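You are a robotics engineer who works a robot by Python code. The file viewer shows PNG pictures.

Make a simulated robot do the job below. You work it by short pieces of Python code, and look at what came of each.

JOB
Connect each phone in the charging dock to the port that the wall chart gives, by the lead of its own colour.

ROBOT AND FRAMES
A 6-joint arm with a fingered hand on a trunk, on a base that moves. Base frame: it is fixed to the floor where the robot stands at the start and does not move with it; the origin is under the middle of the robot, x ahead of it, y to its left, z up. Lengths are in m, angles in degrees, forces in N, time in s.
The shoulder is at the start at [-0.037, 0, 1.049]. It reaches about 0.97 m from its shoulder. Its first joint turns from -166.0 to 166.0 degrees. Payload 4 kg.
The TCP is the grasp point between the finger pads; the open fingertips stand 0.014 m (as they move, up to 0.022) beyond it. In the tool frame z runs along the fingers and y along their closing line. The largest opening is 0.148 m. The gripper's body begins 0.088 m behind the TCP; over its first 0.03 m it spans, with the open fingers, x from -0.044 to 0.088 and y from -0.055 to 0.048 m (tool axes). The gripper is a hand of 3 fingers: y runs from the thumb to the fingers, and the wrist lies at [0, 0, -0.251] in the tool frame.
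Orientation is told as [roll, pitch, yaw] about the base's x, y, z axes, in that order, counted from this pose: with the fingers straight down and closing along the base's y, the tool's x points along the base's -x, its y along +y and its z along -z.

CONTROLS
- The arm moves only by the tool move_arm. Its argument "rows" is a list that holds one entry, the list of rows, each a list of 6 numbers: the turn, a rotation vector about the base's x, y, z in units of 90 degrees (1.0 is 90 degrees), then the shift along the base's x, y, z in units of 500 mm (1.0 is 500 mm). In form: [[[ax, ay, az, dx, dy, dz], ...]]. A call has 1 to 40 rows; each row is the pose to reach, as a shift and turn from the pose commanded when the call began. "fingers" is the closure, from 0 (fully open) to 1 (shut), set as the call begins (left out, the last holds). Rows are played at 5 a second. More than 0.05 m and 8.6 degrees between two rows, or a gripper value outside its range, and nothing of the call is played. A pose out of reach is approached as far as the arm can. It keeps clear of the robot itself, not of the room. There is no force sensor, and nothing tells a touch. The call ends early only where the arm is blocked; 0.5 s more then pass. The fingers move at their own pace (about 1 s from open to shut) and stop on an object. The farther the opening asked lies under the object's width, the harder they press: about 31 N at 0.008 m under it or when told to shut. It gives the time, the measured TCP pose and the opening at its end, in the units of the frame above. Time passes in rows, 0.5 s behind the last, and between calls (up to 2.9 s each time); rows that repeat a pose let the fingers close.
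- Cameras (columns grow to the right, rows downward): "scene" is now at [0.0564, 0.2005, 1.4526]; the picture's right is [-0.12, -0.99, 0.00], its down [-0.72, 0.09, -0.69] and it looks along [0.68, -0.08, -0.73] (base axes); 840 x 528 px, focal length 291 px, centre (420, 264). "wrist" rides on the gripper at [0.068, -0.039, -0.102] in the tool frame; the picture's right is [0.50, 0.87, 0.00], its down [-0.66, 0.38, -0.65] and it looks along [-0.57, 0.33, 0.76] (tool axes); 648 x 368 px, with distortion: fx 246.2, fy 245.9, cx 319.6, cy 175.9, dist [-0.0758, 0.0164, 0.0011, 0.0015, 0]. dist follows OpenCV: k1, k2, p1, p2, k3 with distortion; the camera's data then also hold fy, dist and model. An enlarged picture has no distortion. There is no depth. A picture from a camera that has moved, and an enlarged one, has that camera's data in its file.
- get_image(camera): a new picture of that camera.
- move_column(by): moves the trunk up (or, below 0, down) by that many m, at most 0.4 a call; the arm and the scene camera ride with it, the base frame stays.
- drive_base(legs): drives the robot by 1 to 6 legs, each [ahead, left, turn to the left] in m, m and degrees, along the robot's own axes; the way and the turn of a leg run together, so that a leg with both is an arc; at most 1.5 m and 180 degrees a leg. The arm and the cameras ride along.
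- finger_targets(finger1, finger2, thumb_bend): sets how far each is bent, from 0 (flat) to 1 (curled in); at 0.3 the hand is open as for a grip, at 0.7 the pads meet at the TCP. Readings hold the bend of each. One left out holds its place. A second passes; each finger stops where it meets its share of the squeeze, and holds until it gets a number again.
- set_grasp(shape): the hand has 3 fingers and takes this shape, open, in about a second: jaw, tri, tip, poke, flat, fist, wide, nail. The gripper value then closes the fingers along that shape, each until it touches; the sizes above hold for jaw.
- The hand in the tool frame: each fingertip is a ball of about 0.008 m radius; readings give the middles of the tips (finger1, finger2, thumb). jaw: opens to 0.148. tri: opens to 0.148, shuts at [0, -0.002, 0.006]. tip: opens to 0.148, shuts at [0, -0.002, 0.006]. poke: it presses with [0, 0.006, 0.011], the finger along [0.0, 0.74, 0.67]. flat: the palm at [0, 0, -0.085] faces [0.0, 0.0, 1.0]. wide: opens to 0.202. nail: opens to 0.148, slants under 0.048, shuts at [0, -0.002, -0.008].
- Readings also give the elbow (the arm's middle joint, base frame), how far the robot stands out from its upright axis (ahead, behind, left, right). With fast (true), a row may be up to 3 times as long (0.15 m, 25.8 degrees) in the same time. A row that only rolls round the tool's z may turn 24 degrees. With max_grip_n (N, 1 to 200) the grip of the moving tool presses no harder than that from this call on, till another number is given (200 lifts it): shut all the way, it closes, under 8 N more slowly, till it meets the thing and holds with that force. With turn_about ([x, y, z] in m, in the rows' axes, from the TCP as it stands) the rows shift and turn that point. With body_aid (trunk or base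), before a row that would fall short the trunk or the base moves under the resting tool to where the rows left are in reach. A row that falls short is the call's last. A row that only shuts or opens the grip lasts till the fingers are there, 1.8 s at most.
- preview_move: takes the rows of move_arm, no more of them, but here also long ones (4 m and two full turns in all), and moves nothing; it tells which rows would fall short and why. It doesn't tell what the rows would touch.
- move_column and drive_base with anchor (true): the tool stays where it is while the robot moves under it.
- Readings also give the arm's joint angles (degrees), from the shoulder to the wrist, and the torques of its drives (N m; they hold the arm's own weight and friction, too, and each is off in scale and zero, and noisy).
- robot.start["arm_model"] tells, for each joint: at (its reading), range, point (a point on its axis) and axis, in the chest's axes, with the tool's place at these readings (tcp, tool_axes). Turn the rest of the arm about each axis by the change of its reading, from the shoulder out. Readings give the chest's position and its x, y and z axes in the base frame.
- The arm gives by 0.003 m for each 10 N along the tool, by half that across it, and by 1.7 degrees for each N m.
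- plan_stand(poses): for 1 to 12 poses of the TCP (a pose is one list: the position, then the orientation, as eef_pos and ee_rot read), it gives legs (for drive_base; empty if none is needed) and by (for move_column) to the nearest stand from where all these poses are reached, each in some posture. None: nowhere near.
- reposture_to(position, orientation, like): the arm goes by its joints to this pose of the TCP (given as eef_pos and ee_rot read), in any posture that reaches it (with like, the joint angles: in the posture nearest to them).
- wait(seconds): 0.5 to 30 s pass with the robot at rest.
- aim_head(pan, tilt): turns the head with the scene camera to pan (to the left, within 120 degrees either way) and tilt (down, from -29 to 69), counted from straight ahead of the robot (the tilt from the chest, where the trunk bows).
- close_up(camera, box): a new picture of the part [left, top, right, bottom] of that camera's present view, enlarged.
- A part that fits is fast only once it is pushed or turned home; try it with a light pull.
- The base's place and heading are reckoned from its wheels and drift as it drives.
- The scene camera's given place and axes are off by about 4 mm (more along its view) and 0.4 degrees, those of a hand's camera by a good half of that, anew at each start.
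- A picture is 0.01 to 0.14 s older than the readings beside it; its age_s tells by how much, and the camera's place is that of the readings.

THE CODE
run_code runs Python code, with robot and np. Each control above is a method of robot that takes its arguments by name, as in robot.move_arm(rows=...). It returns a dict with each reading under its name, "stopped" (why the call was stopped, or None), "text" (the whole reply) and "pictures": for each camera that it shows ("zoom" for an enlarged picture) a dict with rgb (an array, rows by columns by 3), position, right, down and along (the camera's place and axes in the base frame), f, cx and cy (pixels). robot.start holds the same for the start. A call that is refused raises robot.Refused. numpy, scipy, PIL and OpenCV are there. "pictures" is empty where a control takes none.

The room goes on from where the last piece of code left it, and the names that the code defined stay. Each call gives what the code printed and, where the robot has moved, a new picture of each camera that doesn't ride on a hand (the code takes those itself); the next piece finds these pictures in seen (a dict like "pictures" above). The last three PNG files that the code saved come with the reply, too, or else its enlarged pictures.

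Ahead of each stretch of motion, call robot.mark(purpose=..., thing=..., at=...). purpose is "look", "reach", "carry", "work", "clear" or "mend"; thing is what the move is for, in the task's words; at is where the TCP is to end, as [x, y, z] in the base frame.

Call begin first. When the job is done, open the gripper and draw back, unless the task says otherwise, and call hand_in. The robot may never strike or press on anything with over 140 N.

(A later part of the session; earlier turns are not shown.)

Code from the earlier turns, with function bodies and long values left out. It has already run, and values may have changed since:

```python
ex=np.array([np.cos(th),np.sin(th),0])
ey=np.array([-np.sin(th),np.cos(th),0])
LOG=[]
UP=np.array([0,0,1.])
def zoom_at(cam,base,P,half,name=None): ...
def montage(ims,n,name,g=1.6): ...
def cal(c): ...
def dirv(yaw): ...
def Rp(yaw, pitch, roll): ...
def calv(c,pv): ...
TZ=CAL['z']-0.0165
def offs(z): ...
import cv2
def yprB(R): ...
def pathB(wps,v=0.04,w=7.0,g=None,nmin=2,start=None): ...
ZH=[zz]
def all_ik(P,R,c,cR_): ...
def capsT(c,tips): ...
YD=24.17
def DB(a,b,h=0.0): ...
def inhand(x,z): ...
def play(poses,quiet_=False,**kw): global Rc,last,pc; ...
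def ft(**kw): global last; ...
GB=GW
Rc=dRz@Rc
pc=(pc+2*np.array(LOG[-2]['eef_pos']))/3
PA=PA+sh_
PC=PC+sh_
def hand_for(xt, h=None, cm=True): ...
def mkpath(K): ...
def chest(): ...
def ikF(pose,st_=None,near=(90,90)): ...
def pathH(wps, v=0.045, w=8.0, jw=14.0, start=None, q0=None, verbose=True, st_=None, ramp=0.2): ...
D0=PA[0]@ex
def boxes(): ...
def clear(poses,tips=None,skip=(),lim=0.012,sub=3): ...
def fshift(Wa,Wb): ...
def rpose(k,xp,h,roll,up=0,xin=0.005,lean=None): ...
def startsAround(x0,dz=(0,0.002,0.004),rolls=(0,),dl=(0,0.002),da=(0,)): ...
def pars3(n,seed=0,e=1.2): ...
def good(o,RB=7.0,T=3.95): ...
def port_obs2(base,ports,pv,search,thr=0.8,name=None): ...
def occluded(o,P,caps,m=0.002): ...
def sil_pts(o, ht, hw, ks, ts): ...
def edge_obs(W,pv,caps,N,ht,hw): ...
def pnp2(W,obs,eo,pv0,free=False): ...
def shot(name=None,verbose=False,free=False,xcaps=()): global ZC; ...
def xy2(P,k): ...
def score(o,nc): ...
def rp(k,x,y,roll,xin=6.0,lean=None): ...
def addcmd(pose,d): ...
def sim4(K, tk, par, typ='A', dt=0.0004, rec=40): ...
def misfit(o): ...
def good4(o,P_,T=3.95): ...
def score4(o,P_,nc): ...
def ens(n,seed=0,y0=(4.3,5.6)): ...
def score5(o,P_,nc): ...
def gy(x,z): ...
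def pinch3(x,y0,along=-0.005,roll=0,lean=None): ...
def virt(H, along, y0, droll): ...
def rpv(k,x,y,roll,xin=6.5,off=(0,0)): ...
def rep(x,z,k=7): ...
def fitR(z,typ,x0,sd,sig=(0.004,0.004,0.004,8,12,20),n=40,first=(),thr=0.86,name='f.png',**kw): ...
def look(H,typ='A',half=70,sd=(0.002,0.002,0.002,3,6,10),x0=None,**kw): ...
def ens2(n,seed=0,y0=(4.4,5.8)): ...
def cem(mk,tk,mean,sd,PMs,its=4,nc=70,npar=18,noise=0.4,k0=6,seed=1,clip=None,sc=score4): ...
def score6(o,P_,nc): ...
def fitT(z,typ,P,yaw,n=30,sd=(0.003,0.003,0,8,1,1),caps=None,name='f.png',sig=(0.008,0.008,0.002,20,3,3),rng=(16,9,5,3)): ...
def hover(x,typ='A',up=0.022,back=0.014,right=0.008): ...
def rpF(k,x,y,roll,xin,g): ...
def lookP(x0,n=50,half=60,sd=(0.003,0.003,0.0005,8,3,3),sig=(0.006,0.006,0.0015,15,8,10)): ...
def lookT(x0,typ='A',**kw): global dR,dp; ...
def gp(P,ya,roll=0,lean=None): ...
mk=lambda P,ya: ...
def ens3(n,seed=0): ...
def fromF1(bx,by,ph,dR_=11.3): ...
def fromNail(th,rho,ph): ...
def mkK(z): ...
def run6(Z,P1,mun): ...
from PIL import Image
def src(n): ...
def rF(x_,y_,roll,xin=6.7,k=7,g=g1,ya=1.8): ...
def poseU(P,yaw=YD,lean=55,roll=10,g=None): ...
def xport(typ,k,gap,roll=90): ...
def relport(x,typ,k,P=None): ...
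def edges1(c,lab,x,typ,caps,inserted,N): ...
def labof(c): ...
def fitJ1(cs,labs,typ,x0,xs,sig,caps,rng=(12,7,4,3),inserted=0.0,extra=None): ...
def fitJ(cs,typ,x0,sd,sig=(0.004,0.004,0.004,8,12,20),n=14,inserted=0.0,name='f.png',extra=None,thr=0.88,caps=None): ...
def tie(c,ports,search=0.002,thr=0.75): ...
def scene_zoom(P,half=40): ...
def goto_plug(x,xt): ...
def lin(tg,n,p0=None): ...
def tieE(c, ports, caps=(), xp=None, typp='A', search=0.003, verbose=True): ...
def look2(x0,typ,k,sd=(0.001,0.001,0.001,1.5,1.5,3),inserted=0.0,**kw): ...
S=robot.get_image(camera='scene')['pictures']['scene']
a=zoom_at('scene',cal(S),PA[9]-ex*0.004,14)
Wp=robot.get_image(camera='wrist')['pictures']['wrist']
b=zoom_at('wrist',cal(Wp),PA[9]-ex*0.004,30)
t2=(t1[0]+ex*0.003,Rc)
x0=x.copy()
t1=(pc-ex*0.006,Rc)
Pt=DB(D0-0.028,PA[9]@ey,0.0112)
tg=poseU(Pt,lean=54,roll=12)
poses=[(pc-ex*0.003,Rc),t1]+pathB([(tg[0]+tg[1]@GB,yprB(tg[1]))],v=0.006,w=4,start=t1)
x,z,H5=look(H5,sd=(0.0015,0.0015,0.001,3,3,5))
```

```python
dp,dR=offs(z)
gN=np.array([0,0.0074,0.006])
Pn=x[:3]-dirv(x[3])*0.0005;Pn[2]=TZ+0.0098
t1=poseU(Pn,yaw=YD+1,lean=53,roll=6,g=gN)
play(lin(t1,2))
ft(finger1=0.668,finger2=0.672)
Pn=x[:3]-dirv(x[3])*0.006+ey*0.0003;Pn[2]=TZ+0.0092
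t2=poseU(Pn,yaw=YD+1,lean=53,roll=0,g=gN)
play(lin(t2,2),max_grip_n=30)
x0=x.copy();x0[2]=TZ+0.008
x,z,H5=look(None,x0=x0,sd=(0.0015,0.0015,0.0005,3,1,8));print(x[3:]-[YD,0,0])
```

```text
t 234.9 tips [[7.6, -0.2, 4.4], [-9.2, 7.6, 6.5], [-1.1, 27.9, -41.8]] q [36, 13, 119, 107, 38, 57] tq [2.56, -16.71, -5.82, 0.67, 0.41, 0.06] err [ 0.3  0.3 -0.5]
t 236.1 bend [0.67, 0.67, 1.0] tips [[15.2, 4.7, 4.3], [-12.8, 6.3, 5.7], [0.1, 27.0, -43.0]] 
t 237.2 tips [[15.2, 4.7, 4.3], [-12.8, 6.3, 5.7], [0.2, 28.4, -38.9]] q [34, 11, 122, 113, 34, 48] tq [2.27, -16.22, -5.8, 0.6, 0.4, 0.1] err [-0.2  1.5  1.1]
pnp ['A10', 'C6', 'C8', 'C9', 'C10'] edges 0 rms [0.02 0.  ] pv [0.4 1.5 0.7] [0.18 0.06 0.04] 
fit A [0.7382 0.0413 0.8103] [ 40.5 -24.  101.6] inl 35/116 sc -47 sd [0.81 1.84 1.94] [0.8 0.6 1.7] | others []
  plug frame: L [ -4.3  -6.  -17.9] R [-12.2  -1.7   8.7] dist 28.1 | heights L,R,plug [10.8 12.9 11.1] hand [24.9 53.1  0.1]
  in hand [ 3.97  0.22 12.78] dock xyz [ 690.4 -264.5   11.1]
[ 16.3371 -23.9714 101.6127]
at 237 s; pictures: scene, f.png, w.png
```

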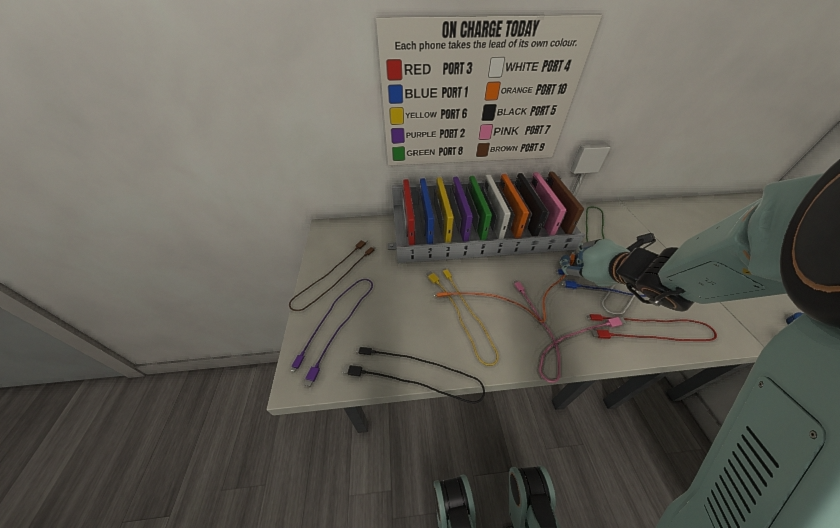

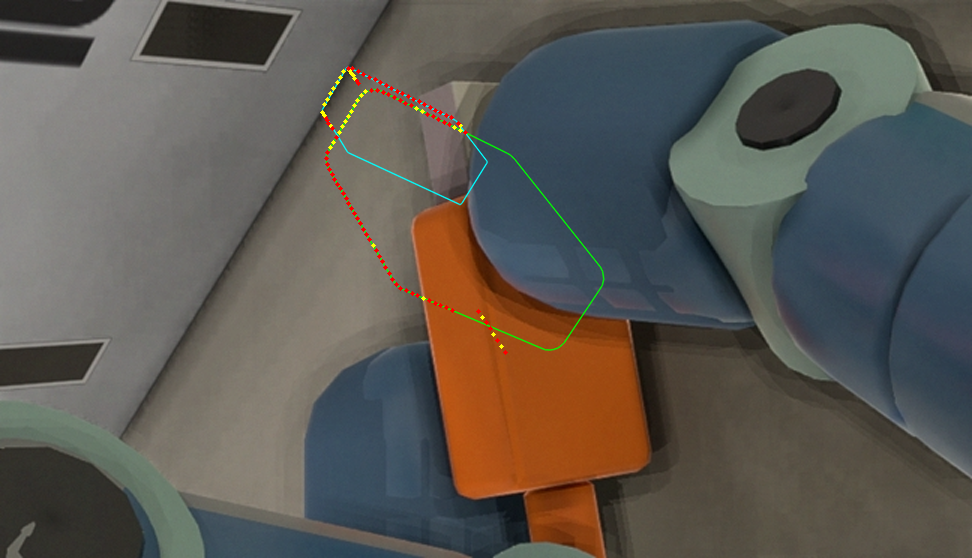

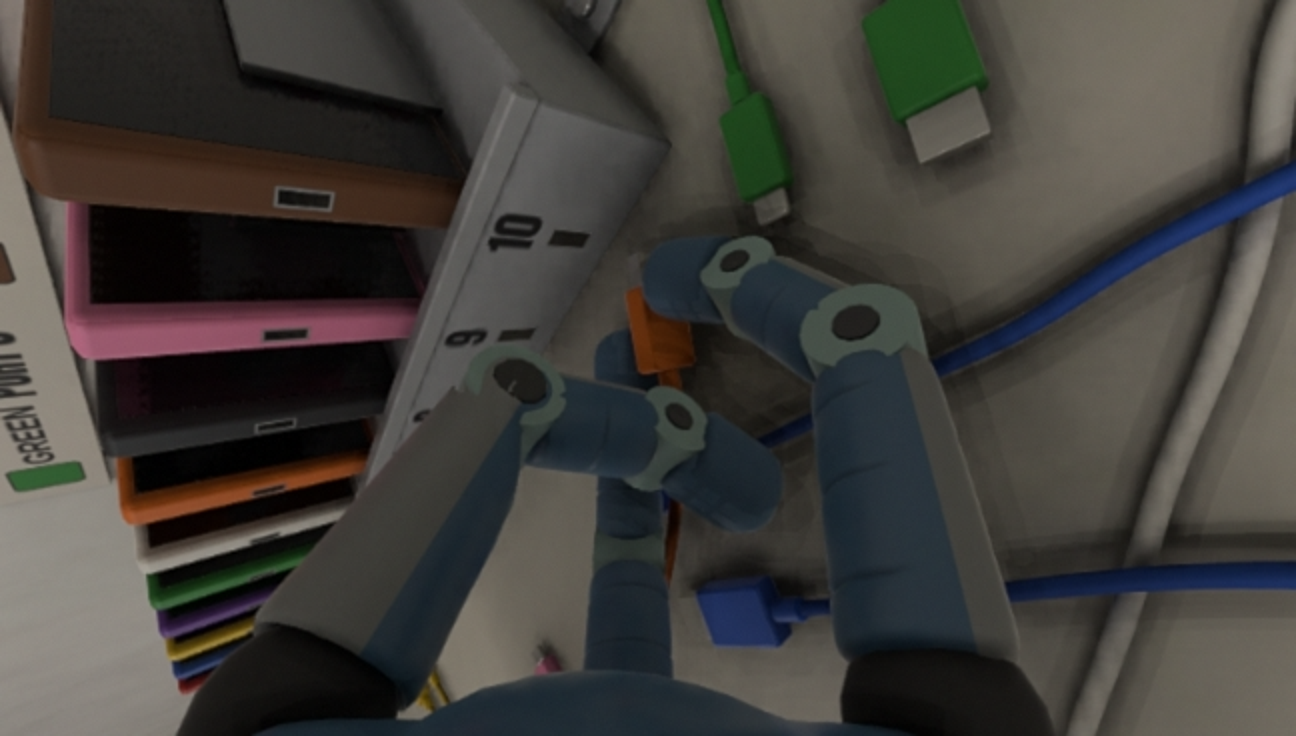

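```python
x0=np.r_[DB(0.682,-0.259,0.008),YD-28,0,85]
x=fitR(z,'A',x0,(0.003,0.003,0.0005,6,2,8),sig=(0.005,0.005,0.001,12,5,20));print(x[3:]-[YD,0,0],x[:3]@ex,x[:3]@ey)
zs=scene_zoom(x[:3]-ex*0.02,45);Image.fromarray(np.clip(zs['rgb']*1.6,0,255).astype(np.uint8)).resize((1260,792),Image.BICUBIC).save('s.png')
```

```text
fit A [0.7273 0.0406 0.8067] [-8.3  0.2 84.6] inl 112/123 sc 88 sd [0.05 0.14 0.16] [0.5 0.4 0.8] | others []
  plug frame: L [ -6.6   4.4 -10.6] R [ 8.6  4.2 13. ] dist 28.1 | heights L,R,plug [10.8 12.9  7.5] hand [24.9 53.1  0.1]
[-32.4594   0.1515  84.6377] 0.6801470079333133 -0.2606641872903334
at 237 s; pictures: f.png, s.png
```

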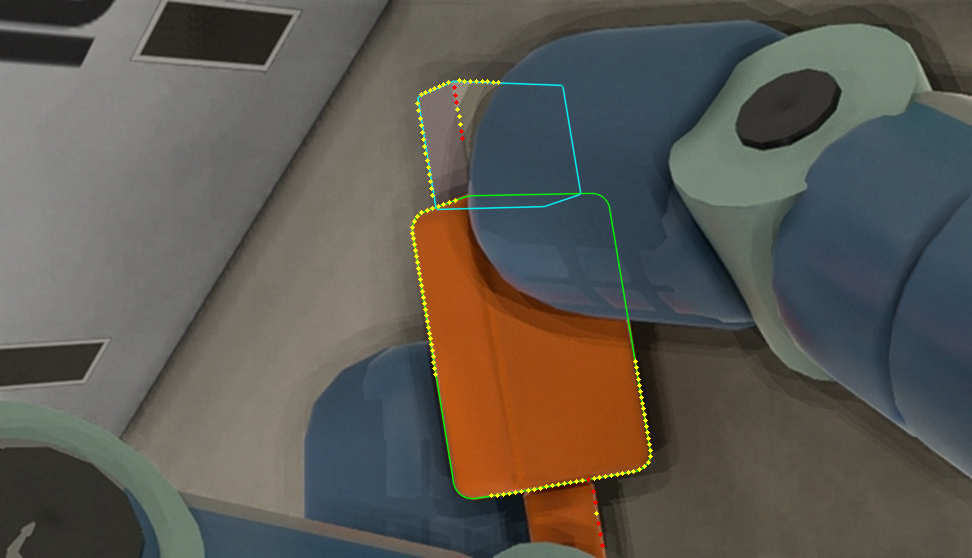

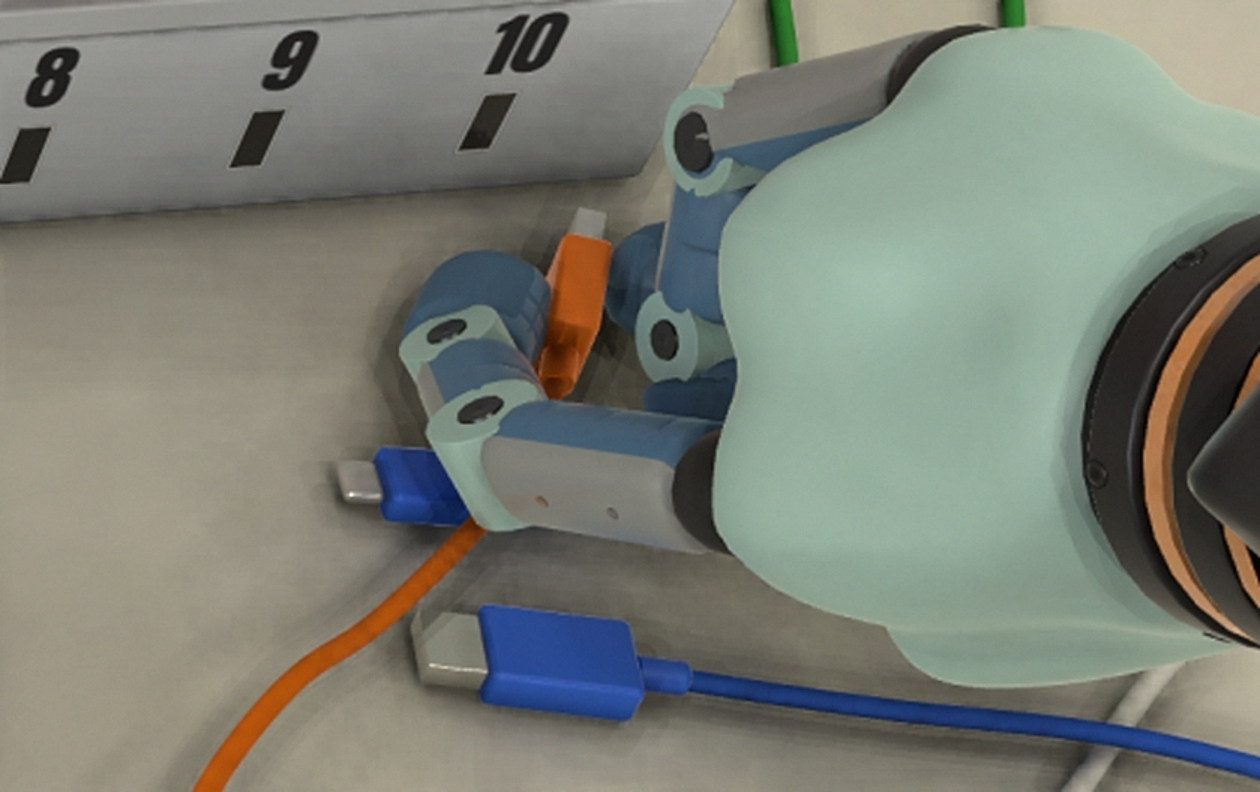

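```python
dp,dR=offs(z)
gF2=np.array(last['fingertips'][1]);Rl=Rp(x[3],0,0)
P2=x[:3]+Rl@np.array([-0.0068,0.0117,0]);P2[2]=TZ+0.0090
t2=poseU(P2,yaw=x[3]+2,lean=51,roll=0,g=gF2)
poses=pathB([(t2[0]+t2[1]@gF2,yprB(t2[1]))],g=gF2,w=7);print(len(poses),ikF(t2,chest()),[np.round(ikF(p,chest())) for p in poses]);clear(poses,lim=0.02)
```

```text
Traceback (most recent call last):
  File "code205", line 5, in <module>
    poses=pathB([(t2[0]+t2[1]@gF2,yprB(t2[1]))],g=gF2,w=7);print(len(poses),ikF(t2,chest()),[np.round(ikF(p,chest())) for p in poses]);clear(poses,lim=0.02)
                                                                                                      ~~~^^^^^^^^^^^
  File "code127", line 7, in ikF
    if not o: raise ValueError('no ik')
              ^^^^^^^^^^^^^^^^^^^^^^^^^
ValueError: no ik
at 237 s; pictures: none, as the robot has not moved
```

```python
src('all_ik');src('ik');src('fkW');print(robot.start['arm_model'])
for p in poses: print(np.round(yprB(p[1]),1),[np.round(q).astype(int).tolist() for q in all_ik(p[0],p[1],*chest())])
```

```text
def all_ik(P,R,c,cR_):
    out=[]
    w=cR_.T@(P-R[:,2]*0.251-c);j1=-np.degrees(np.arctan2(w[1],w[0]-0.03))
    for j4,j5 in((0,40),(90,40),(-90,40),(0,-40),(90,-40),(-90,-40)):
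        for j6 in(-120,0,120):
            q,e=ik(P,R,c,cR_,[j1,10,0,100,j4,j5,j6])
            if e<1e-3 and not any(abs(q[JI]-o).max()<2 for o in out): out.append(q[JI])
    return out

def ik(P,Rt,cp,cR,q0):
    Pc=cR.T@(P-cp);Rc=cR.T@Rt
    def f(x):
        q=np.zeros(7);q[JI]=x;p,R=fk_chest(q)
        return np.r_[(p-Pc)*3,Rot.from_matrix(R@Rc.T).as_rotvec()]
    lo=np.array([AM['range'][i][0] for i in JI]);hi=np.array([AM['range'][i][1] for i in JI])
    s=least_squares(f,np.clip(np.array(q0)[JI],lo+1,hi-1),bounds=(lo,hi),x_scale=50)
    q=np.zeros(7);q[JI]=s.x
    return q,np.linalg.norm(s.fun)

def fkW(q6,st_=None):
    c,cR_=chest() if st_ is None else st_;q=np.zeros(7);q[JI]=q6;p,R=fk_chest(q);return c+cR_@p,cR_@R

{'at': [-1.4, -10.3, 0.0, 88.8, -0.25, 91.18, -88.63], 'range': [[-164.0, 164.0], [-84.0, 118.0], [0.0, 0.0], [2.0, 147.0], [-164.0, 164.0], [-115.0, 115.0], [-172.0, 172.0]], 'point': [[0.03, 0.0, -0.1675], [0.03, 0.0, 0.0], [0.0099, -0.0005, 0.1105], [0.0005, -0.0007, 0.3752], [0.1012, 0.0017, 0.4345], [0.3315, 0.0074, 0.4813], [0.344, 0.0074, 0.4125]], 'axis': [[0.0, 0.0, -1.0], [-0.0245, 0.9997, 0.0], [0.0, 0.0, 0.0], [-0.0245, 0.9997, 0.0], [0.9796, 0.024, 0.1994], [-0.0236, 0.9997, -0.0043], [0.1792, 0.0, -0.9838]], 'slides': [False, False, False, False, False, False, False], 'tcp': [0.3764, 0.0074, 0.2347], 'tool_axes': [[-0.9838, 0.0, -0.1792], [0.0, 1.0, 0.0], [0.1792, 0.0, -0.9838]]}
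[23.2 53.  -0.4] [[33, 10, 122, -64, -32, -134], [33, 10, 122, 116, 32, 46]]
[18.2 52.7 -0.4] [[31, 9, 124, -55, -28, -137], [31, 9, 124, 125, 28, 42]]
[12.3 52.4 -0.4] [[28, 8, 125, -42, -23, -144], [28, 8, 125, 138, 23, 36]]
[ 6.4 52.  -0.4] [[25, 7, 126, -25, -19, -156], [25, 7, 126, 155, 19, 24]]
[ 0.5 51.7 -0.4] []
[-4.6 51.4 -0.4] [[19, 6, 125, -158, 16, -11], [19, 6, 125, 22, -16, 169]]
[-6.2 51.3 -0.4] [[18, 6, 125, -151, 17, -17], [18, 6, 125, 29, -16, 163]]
at 237 s; pictures: none, as the robot has not moved
```

```python
P2=x[:3]+Rl@np.array([-0.0080,0.0115,0]);P2[2]=TZ+0.0093
for ya,le in((4,46),(4,43),(0,43),(6,46)):
    t2=poseU(P2,yaw=ya,lean=le,roll=0,g=gF2);print(ya,le,[np.round(q).astype(int).tolist() for q in all_ik(t2[0],t2[1],*chest())])
t2=poseU(P2,yaw=4,lean=45,roll=0,g=gF2)
poses=pathB([(t2[0]+t2[1]@gF2,yprB(t2[1]))],g=gF2,w=5);print([np.round(ikF(p,chest())).astype(int).tolist() for p in poses]);clear(poses,lim=0.02)
play(poses)
x,z,H5=look(None,x0=x,sd=(0.002,0.002,0.0005,6,1,8));print(x[3:]-[YD,0,0])
```

```text
4 46 [[24, 6, 122, -36, -9, -143], [24, 6, 122, 145, 9, 37]]
4 43 [[24, 6, 120, -69, -6, -110], [24, 6, 120, 112, 6, 70]]
0 43 [[22, 6, 120, -31, -2, -144], [22, 6, 120, 150, 2, 36]]
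6 46 [[25, 6, 122, -46, -10, -135], [25, 6, 122, 134, 10, 45]]
[[33, 10, 122, 114, 33, 47], [32, 9, 122, 117, 28, 48], [30, 8, 123, 121, 23, 49], [28, 7, 123, 124, 18, 49], [26, 7, 122, 129, 13, 48], [24, 6, 122, 134, 9, 46], [24, 6, 121, 137, 8, 45]]
clearance {'table': (np.float64(1.9), 'F1tip', 6)}
t 239.1 tips [[13.9, 4.1, 4.0], [-12.8, 6.3, 5.7], [0.2, 28.4, -38.9]] q [24, 6, 121, 136, 8, 46] tq [1.74, -15.43, -6.26, 0.05, 0.35, 0.13] err [ 0.7  1.3 -0.4]
pnp ['A10', 'C9', 'C10'] edges 0 rms [0.01 0.  ] pv [ 1.9 -0.4  1.3] [ 0.13  0.02 -0.07] 
fit A [0.7222 0.04   0.807 ] [-21.1  -0.6  82.6] inl 143/156 sc 114 sd [0.08 0.11 0.17] [0.2 0.3 0.5] | others []
  plug frame: L [ -6.2   2.8 -12. ] R [ 5.4  2.6 12.3] dist 26.8 | heights L,R,plug [ 9.1 12.   7.8] hand [ 3.9 45.1 -0.2]
  in hand [0.88 6.95 6.43] dock xyz [ 675.3 -259.1    7.8]
[-45.3165  -0.6396  82.6072]
at 239 s; pictures: scene, f.png, w.png
```

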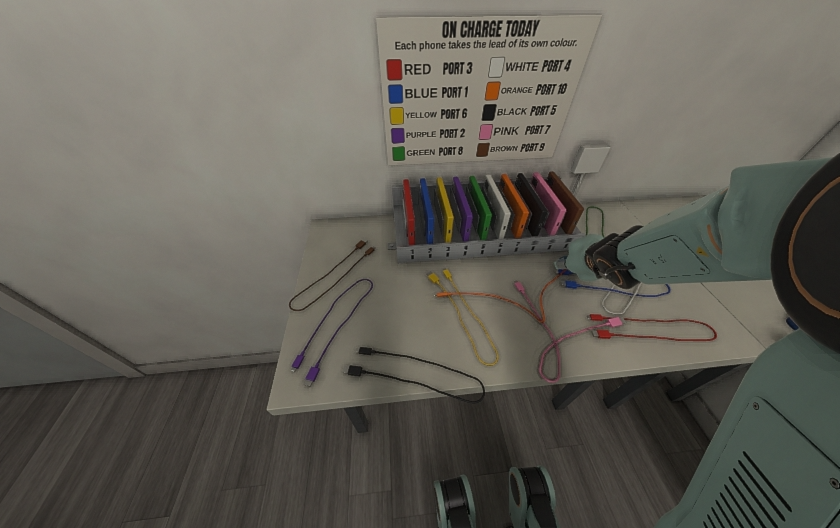

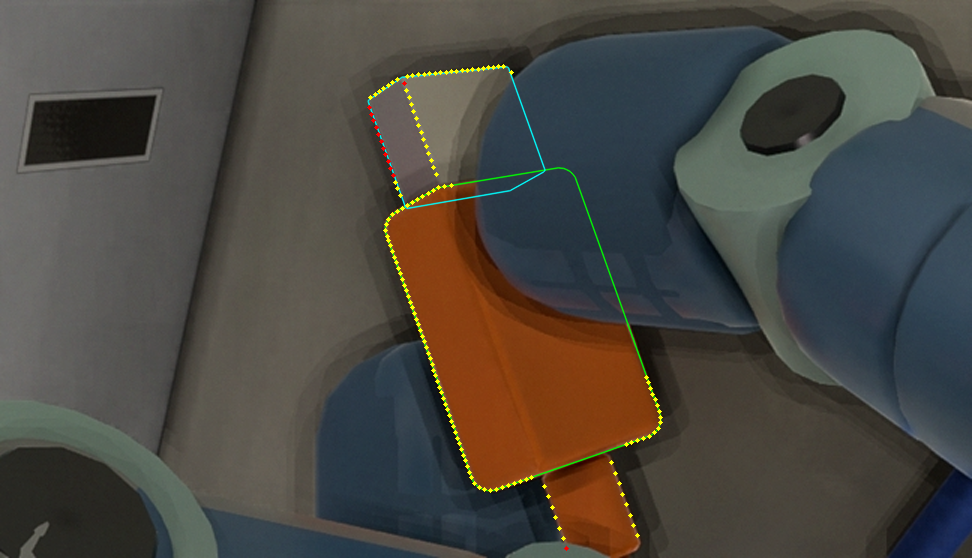

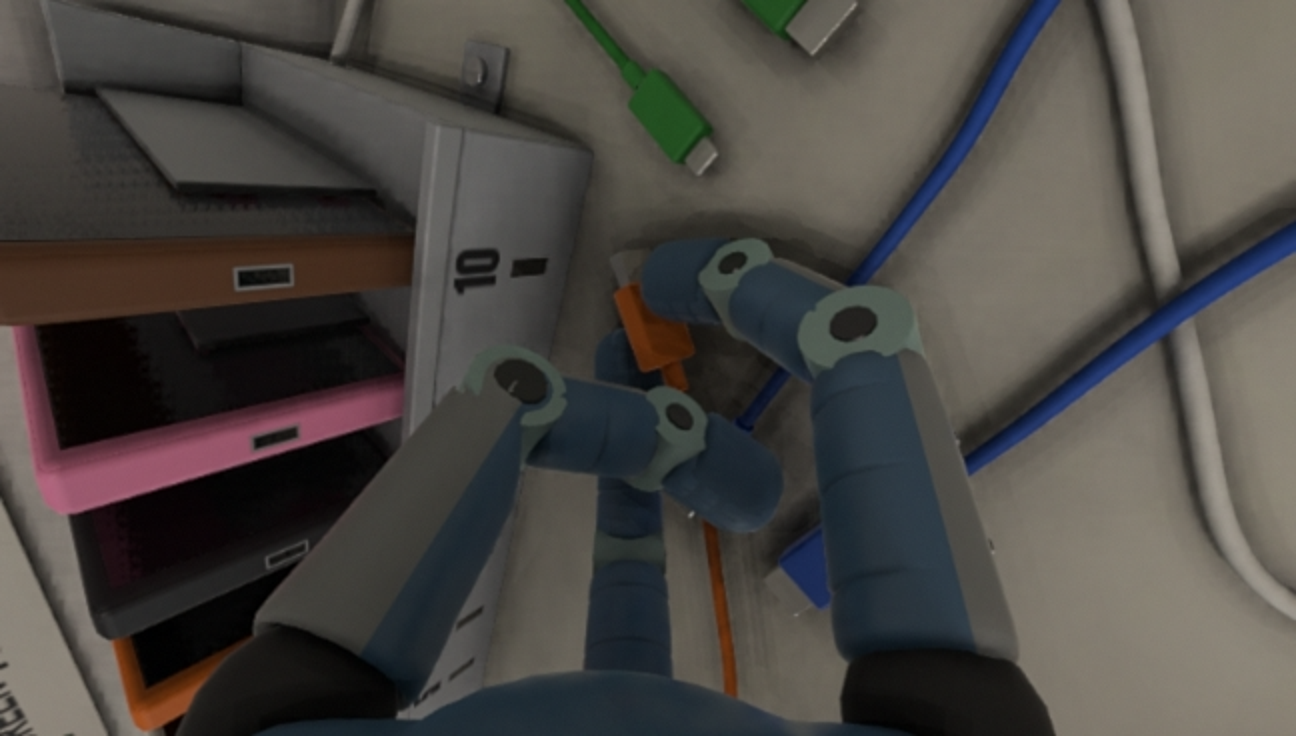

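```python
ft(finger1=0.715,finger2=0.715)
x0=x.copy();x0[3]=-5
x,z,H5=look(None,x0=x0,sd=(0.002,0.002,0.002,6,4,8));print(x[3:]-[YD,0,0])
```

```text
t 240.1 bend [0.68, 0.68, 1.0] tips [[8.8, 4.1, 7.7], [-8.8, 2.5, 7.1], [0.2, 28.4, -38.9]] 
pnp ['A10', 'C9', 'C10'] edges 0 rms [0.01 0.  ] pv [ 2.2 -0.3  1.2] [ 0.09  0.06 -0.05] 
fit A [0.7263 0.0419 0.8066] [-2.2 -0.3 93.8] inl 95/110 sc 72 sd [0.34 0.4  0.6 ] [0.2 0.4 0.5] | others []
  plug frame: L [-2.1  3.3 -7.9] R [-0.9  2.9  9.8] dist 17.7 | heights L,R,plug [11.2  9.7  7.4] hand [ 3.9 45.2 -0.2]
  in hand [-0.99  4.32 10.16] dock xyz [ 679.8 -259.1    7.4]
[-26.3775  -0.3369  93.774 ]
at 240 s; pictures: scene, f.png, w.png
```

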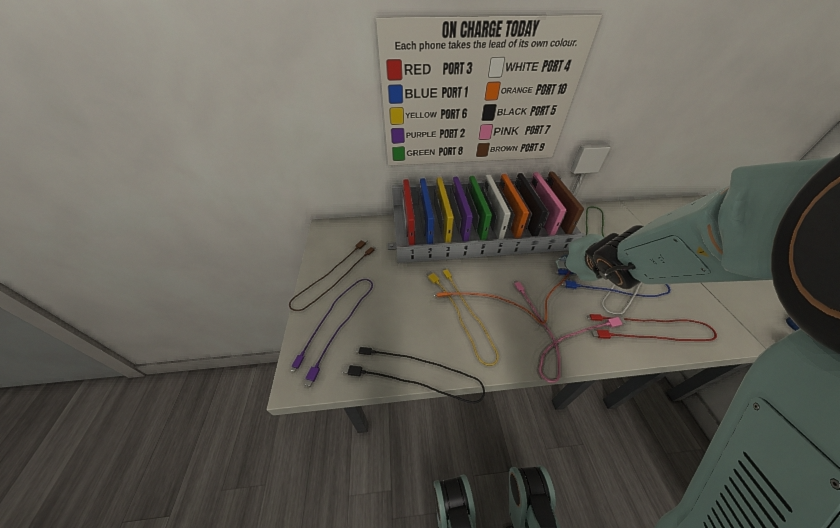

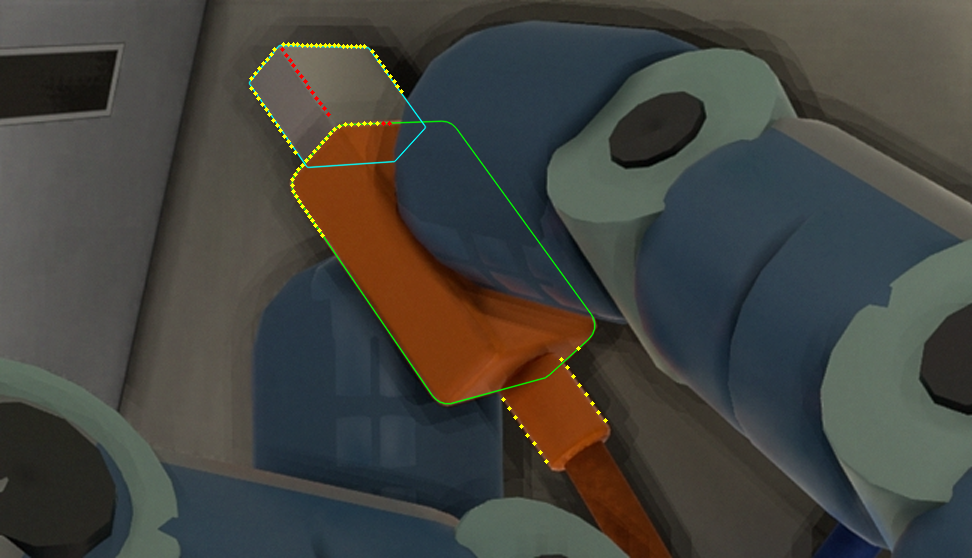

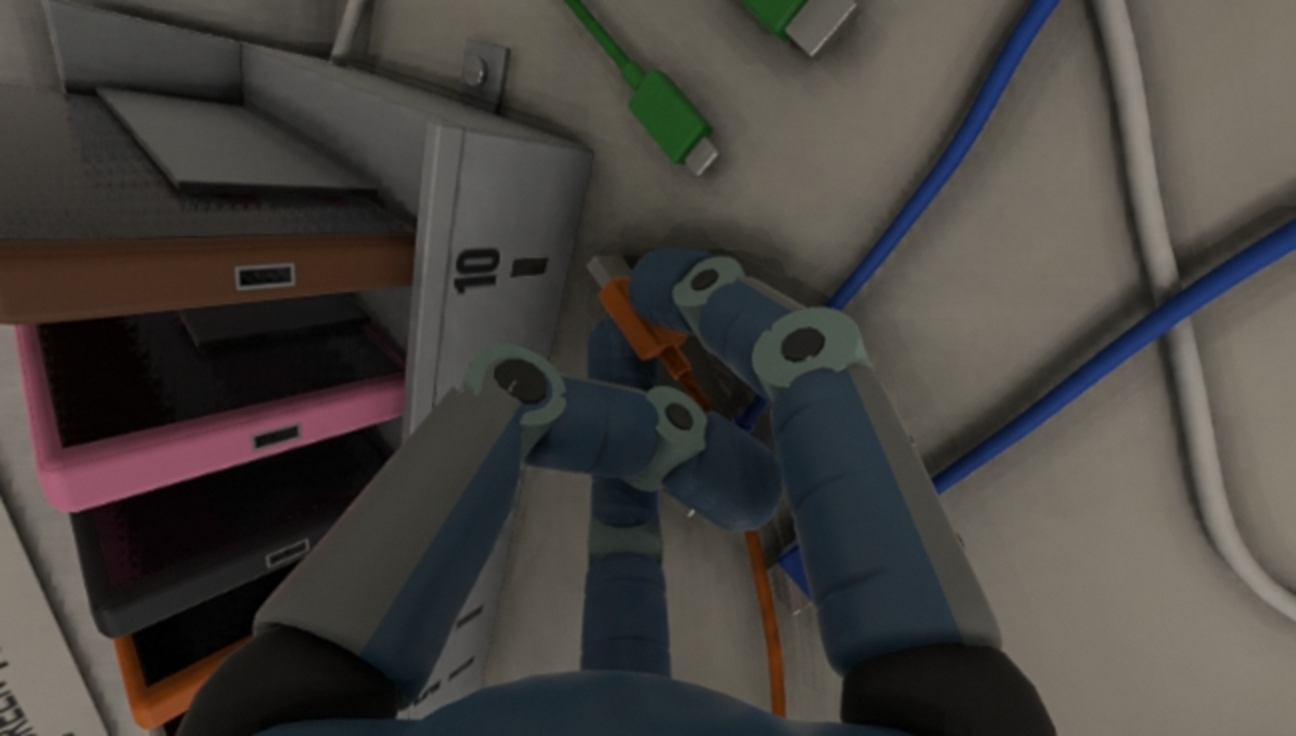

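```python
dp,dR=offs(z)
xt=xport('A',10,0.004);tg=hand_for(xt,H5);print(yprB(tg[1]),ikF(tg,chest()))
P0=pc+Rc@GB;P1=tg[0]+tg[1]@GB
poses=pathH([P0+UP*0.006+(P1-P0)*0.2,tg],v=0.012,w=6);clear(poses,lim=0.02)
robot.mark(purpose='carry',thing='orange lead, dock plug to port 10',at=tg[0].tolist())
play(poses)
x,z=look2(xt,'A',10,sd=(0.0015,0.0015,0.0015,2,3,4))
```

```text
[30.4449 45.0222 -4.2082] [ 32.7815  10.0992 114.577   87.3408  28.6405  67.4066]
rows 5 way [[24, 6, 121, 137, 8, 45], [33, 10, 115, 87, 29, 67]] J2min 6 J3max 122
clearance {'table': (np.float64(5.0), 'F1tip', 0), 'dock': (np.float64(19.1), 'F1tip', 4)}
t 241.5 tips [[8.6, 8.3, 8.9], [-9.0, 5.1, 7.5], [-0.3, 28.2, -37.8]] q [33, 10, 114, 87, 29, 68] tq [2.68, -16.22, -6.99, 0.64, 0.25, 0.03] err [ 0.4 -0.3  0.3]
   tieE n 62 (22 horiz) score 0.36 shift [0.14 0.21]
   tieE n 58 (20 horiz) score 0.26 shift [0.05 0.05]
fitJ A [ 689.01 -258.82   14.91] [ 0.4  1.7 94.7] inl ['22/118', '56/82'] sd [0.08 0.06 0.08] [0.2 0.3 0.8]
  plug frame: L [ 1.5  1.7 -7.2] R [ 2.   1.1 10.7] heights L,R [17.2 15.1] hand [30.7 45.  -3.8]
  tip rel port: ahead -8.18 left 0.44 up -1.00 | yaw 0.4 pitch 1.7 roll 94.7
at 242 s; pictures: scene, w.png, f.png
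```

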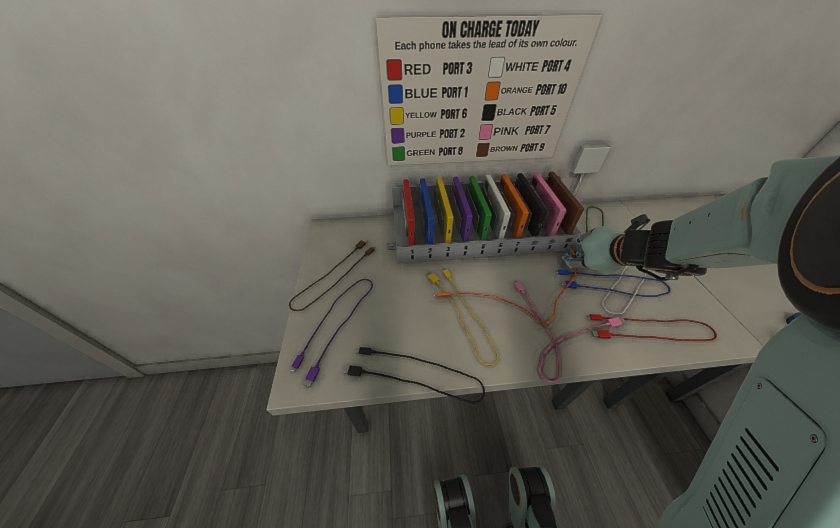

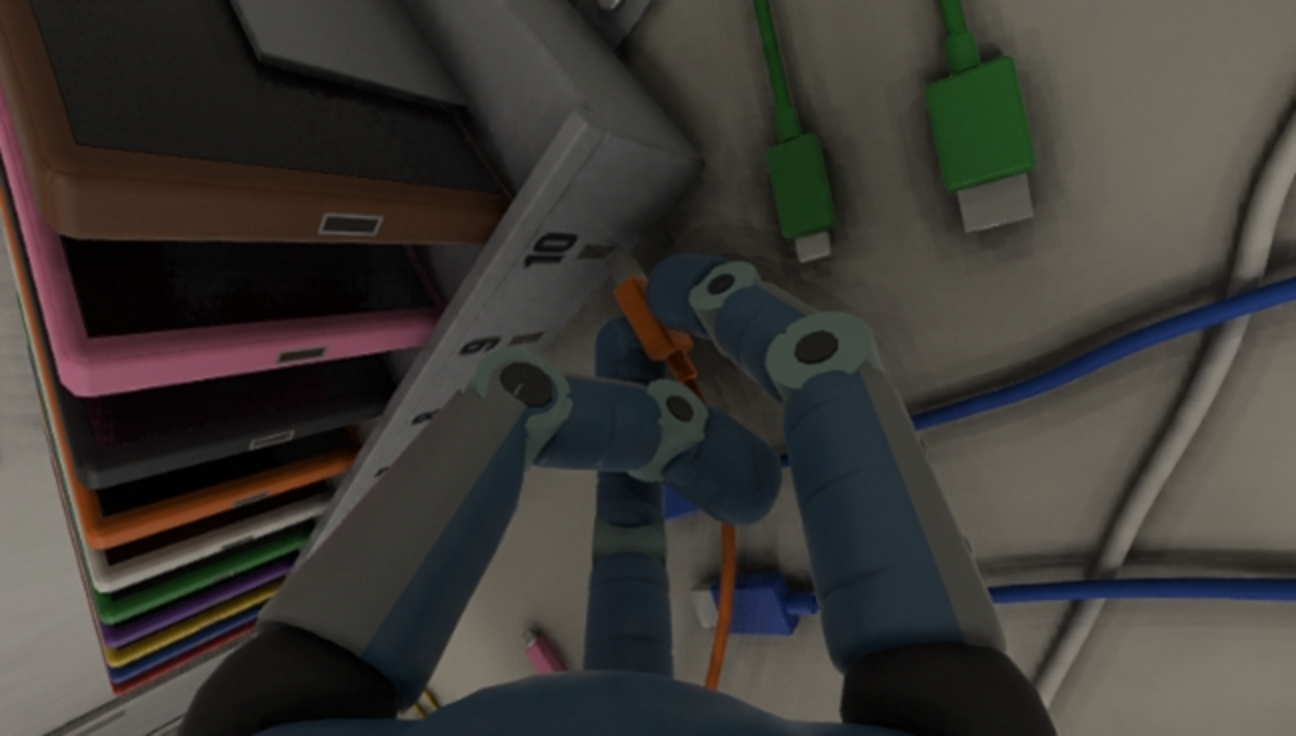

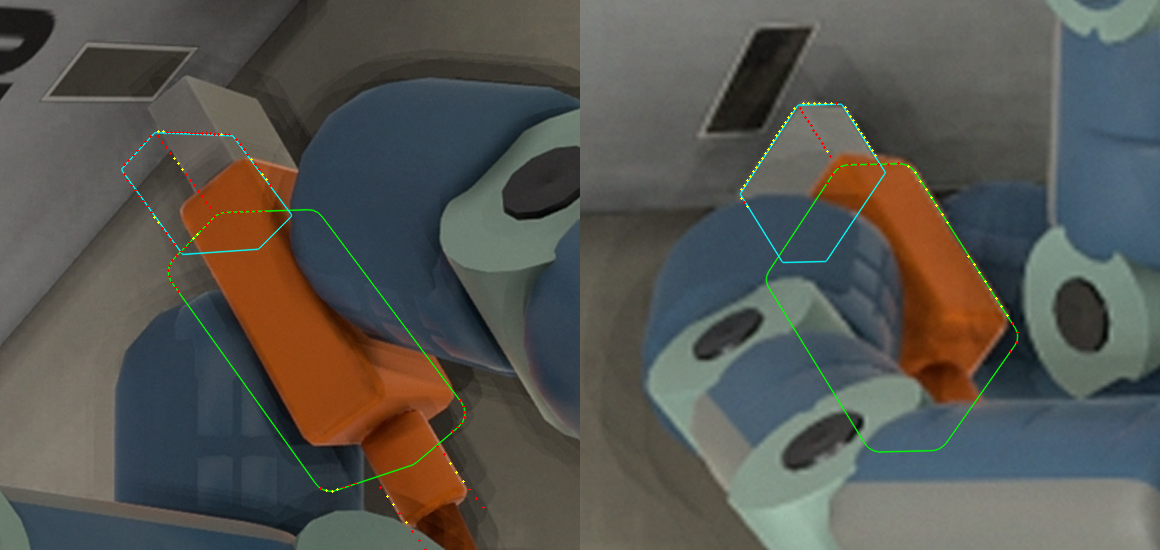

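```python
def look2(x0,typ,k,sd=(0.001,0.001,0.001,1.5,1.5,3),inserted=0.0,wide=False,**kw):
    global ZS
    W,pv=shot(verbose=False);Wc=calv(W,pv);P=(PA if typ=='A' else PC)[k-1]
    z=calv(zoom_at('wrist',Wc,x0[:3]+ex*0.003,70),pv);ZH.append(z);Image.fromarray(W['rgb']).resize((1296,736),Image.BICUBIC).save('w.png')
    caps=capsT(z,last['fingertips']);zs=scene_zoom(P-ex*0.015);nb=1 if typ=='A' else 0.02
    ports=[(typ,k,1),(typ,k-1,nb),(typ,k+1,nb)]
    zs=tieE(zs,ports,caps,x0,typ);zw=tieE(z,ports,caps,x0,typ);ZS=zs
    if wide: x0=fitR(zw,typ,x0,np.array(sd)*1.5,name=None,n=30)
    x=fitJ([zw,zs],typ,x0,sd,inserted=inserted,**kw);relport(x,typ,k);return x,zw
x0=xt.copy();x0[2]-=0.003;x0[4]=-6;x0[5]=98
x,z=look2(x0,'A',10,sd=(0.0015,0.0015,0.0015,2,4,4),wide=True)
```

```text
tieE n 67 (23 horiz) score 0.36 shift [0.15 0.21]
   tieE n 62 (19 horiz) score 0.27 shift [0.03 0.03]
fit A [0.7376 0.0456 0.8132] [ 20.5  -3.6 100.8] inl 104/120 sc 78 sd [0.06 0.21 0.3 ] [0.2 0.4 0.4] | others []
  plug frame: L [-2.4  1.8 -9. ] R [-0.4  3.2  8.8] dist 17.9 | heights L,R,plug [17.6 15.5 14. ] hand [30.7 45.  -3.8]
fitJ A [ 691.92 -259.98   13.29] [ -3.7  -3.6 100.4] inl ['98/117', '58/68'] sd [0.03 0.05 0.07] [0.2 0.3 0.3]
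  plug frame: L [-2.4  2.3 -8.7] R [-0.3  3.6  9.1] heights L,R [17.2 15.2] hand [30.7 45.  -3.8]
  tip rel port: ahead -5.34 left -2.19 up -4.48 | yaw -3.7 pitch -3.6 roll 100.4
at 242 s; pictures: w.png, f.png
```

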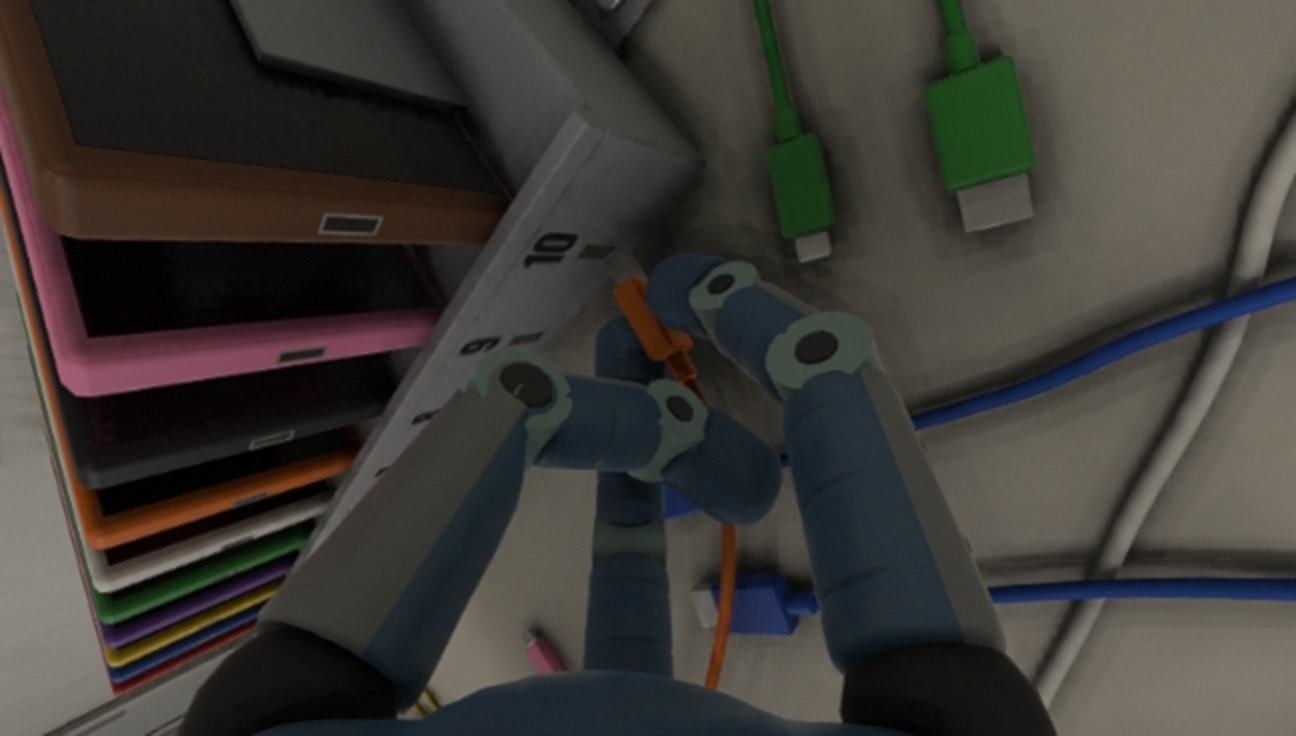

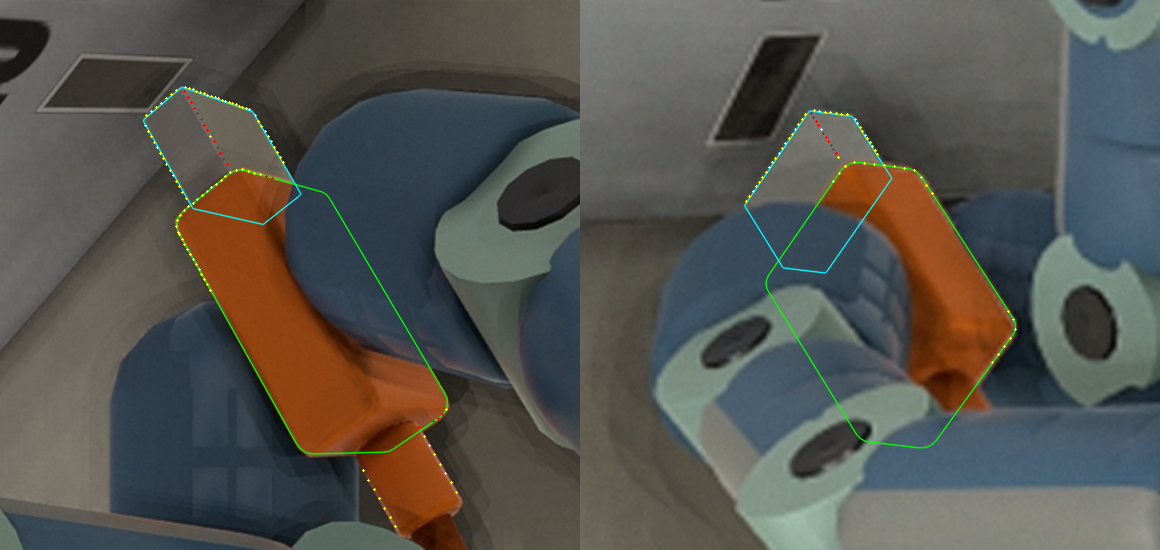

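```python
xt=xport('A',10,0.0015);tg=goto_plug(x,xt);print(yprB(tg[1]),ikF(tg,chest()))
poses=lin(tg,3);clear(poses,lim=0.02)
robot.mark(purpose='work',thing='orange lead, dock plug into port 10',at=(tg[0]+ex*0.011).tolist())
play(poses)
x,z=look2(xt,'A',10,sd=(0.001,0.001,0.001,2,2,3))
```

```text
[ 34.1892  46.7485 -15.0944] [ 30.432    8.6689 118.259  104.3393  24.2783  41.9226]
clearance {'table': (np.float64(11.0), 'F2m', 2), 'dock': (np.float64(15.6), 'F1tip', 2)}
t 242.6 tips [[8.9, 8.8, 8.5], [-9.0, 5.1, 7.5], [-0.3, 28.2, -37.8]] q [31, 9, 118, 103, 24, 44] tq [2.27, -16.46, -6.11, 0.57, 0.28, 0.05] err [ 0.6 -0.2 -0.3]
   tieE n 56 (19 horiz) score 0.41 shift [0.05 0.15]
   tieE n 51 (15 horiz) score 0.29 shift [-0.03  0.06]
fitJ A [ 695.23 -258.69   16.6 ] [-1.8 -0.2 92.8] inl ['103/119', '70/83'] sd [0.03 0.03 0.06] [0.1 0.2 0.3]
  plug frame: L [-2.5  2.1 -8.7] R [-0.5  4.2  9.4] heights L,R [19.1 20.3] hand [ 34.4  46.6 -14.6]
  tip rel port: ahead -1.96 left -0.20 up 0.01 | yaw -1.8 pitch -0.2 roll 92.8
at 243 s; pictures: scene, w.png, f.png
```

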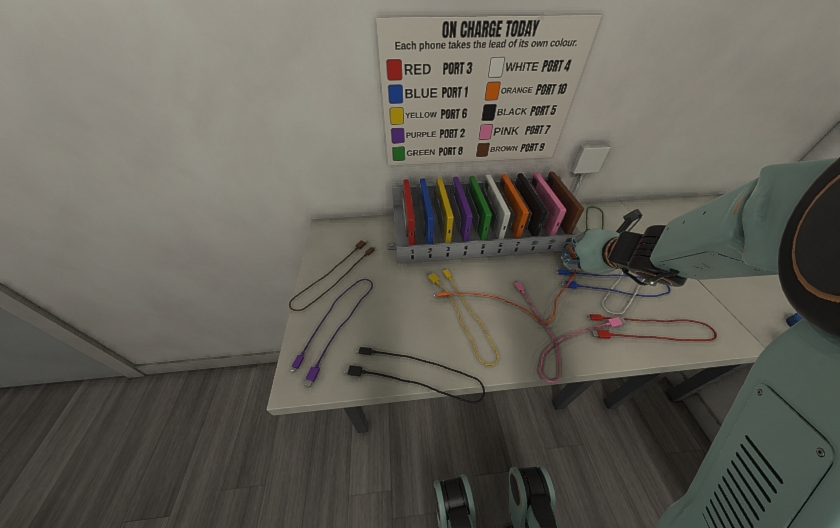

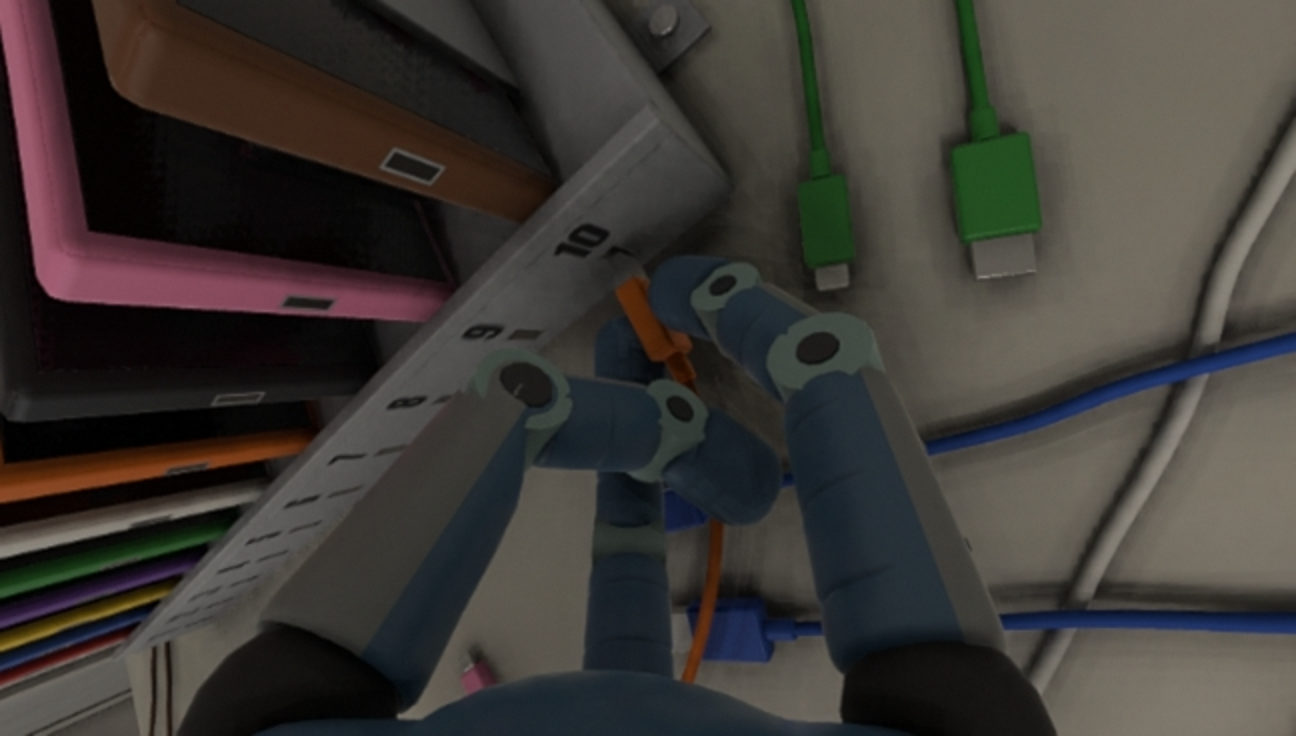

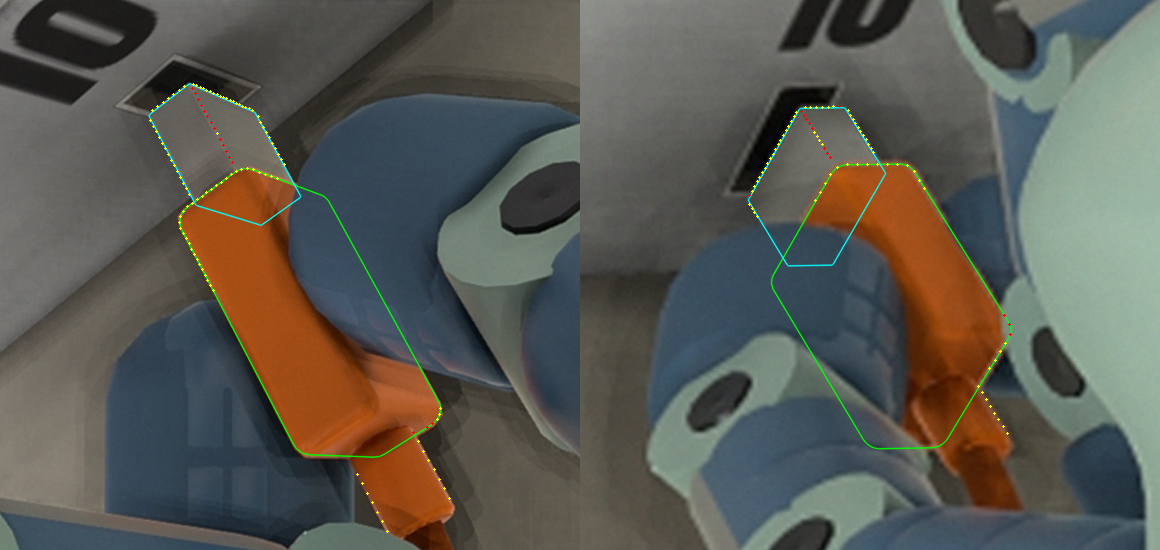

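```python
xt=xport('A',10,0.0008);t1=goto_plug(x,xt);t2=(t1[0]+ex*0.007,t1[1])
play([t1]+lin(t2,3,t1))
x0=xt.copy();x0[:3]+=ex*0.005
x,z=look2(x0,'A',10,sd=(0.002,0.001,0.001,1.5,3,3),inserted=0.005)
```

```text
t 243.6 tips [[8.0, 12.1, 9.3], [-8.8, 3.4, 7.0], [-0.3, 28.2, -37.8]] q [30, 9, 117, 106, 23, 38] tq [1.05, -16.13, -8.5, 0.76, 0.5, 0.11] err [-1.6 -0.5  1.2]
   tieE n 52 (18 horiz) score 0.34 shift [0.23 0.26]
   tieE n 41 (14 horiz) score 0.21 shift [ 0.08 -0.02]
fitJ A [ 699.08 -258.09   16.23] [-3.  -0.4 93.8] inl ['56/67', '23/34'] sd [0.04 0.04 0.07] [0.2 0.3 0.4]
  plug frame: L [ 0.1  4.1 -9. ] R [ 0.7  2.9 10. ] heights L,R [20.9 18.5] hand [ 36.2  46.4 -17.7]
  tip rel port: ahead 1.87 left -0.03 up -0.41 | yaw -3.0 pitch -0.4 roll 93.8
at 244 s; pictures: scene, w.png, f.png
```

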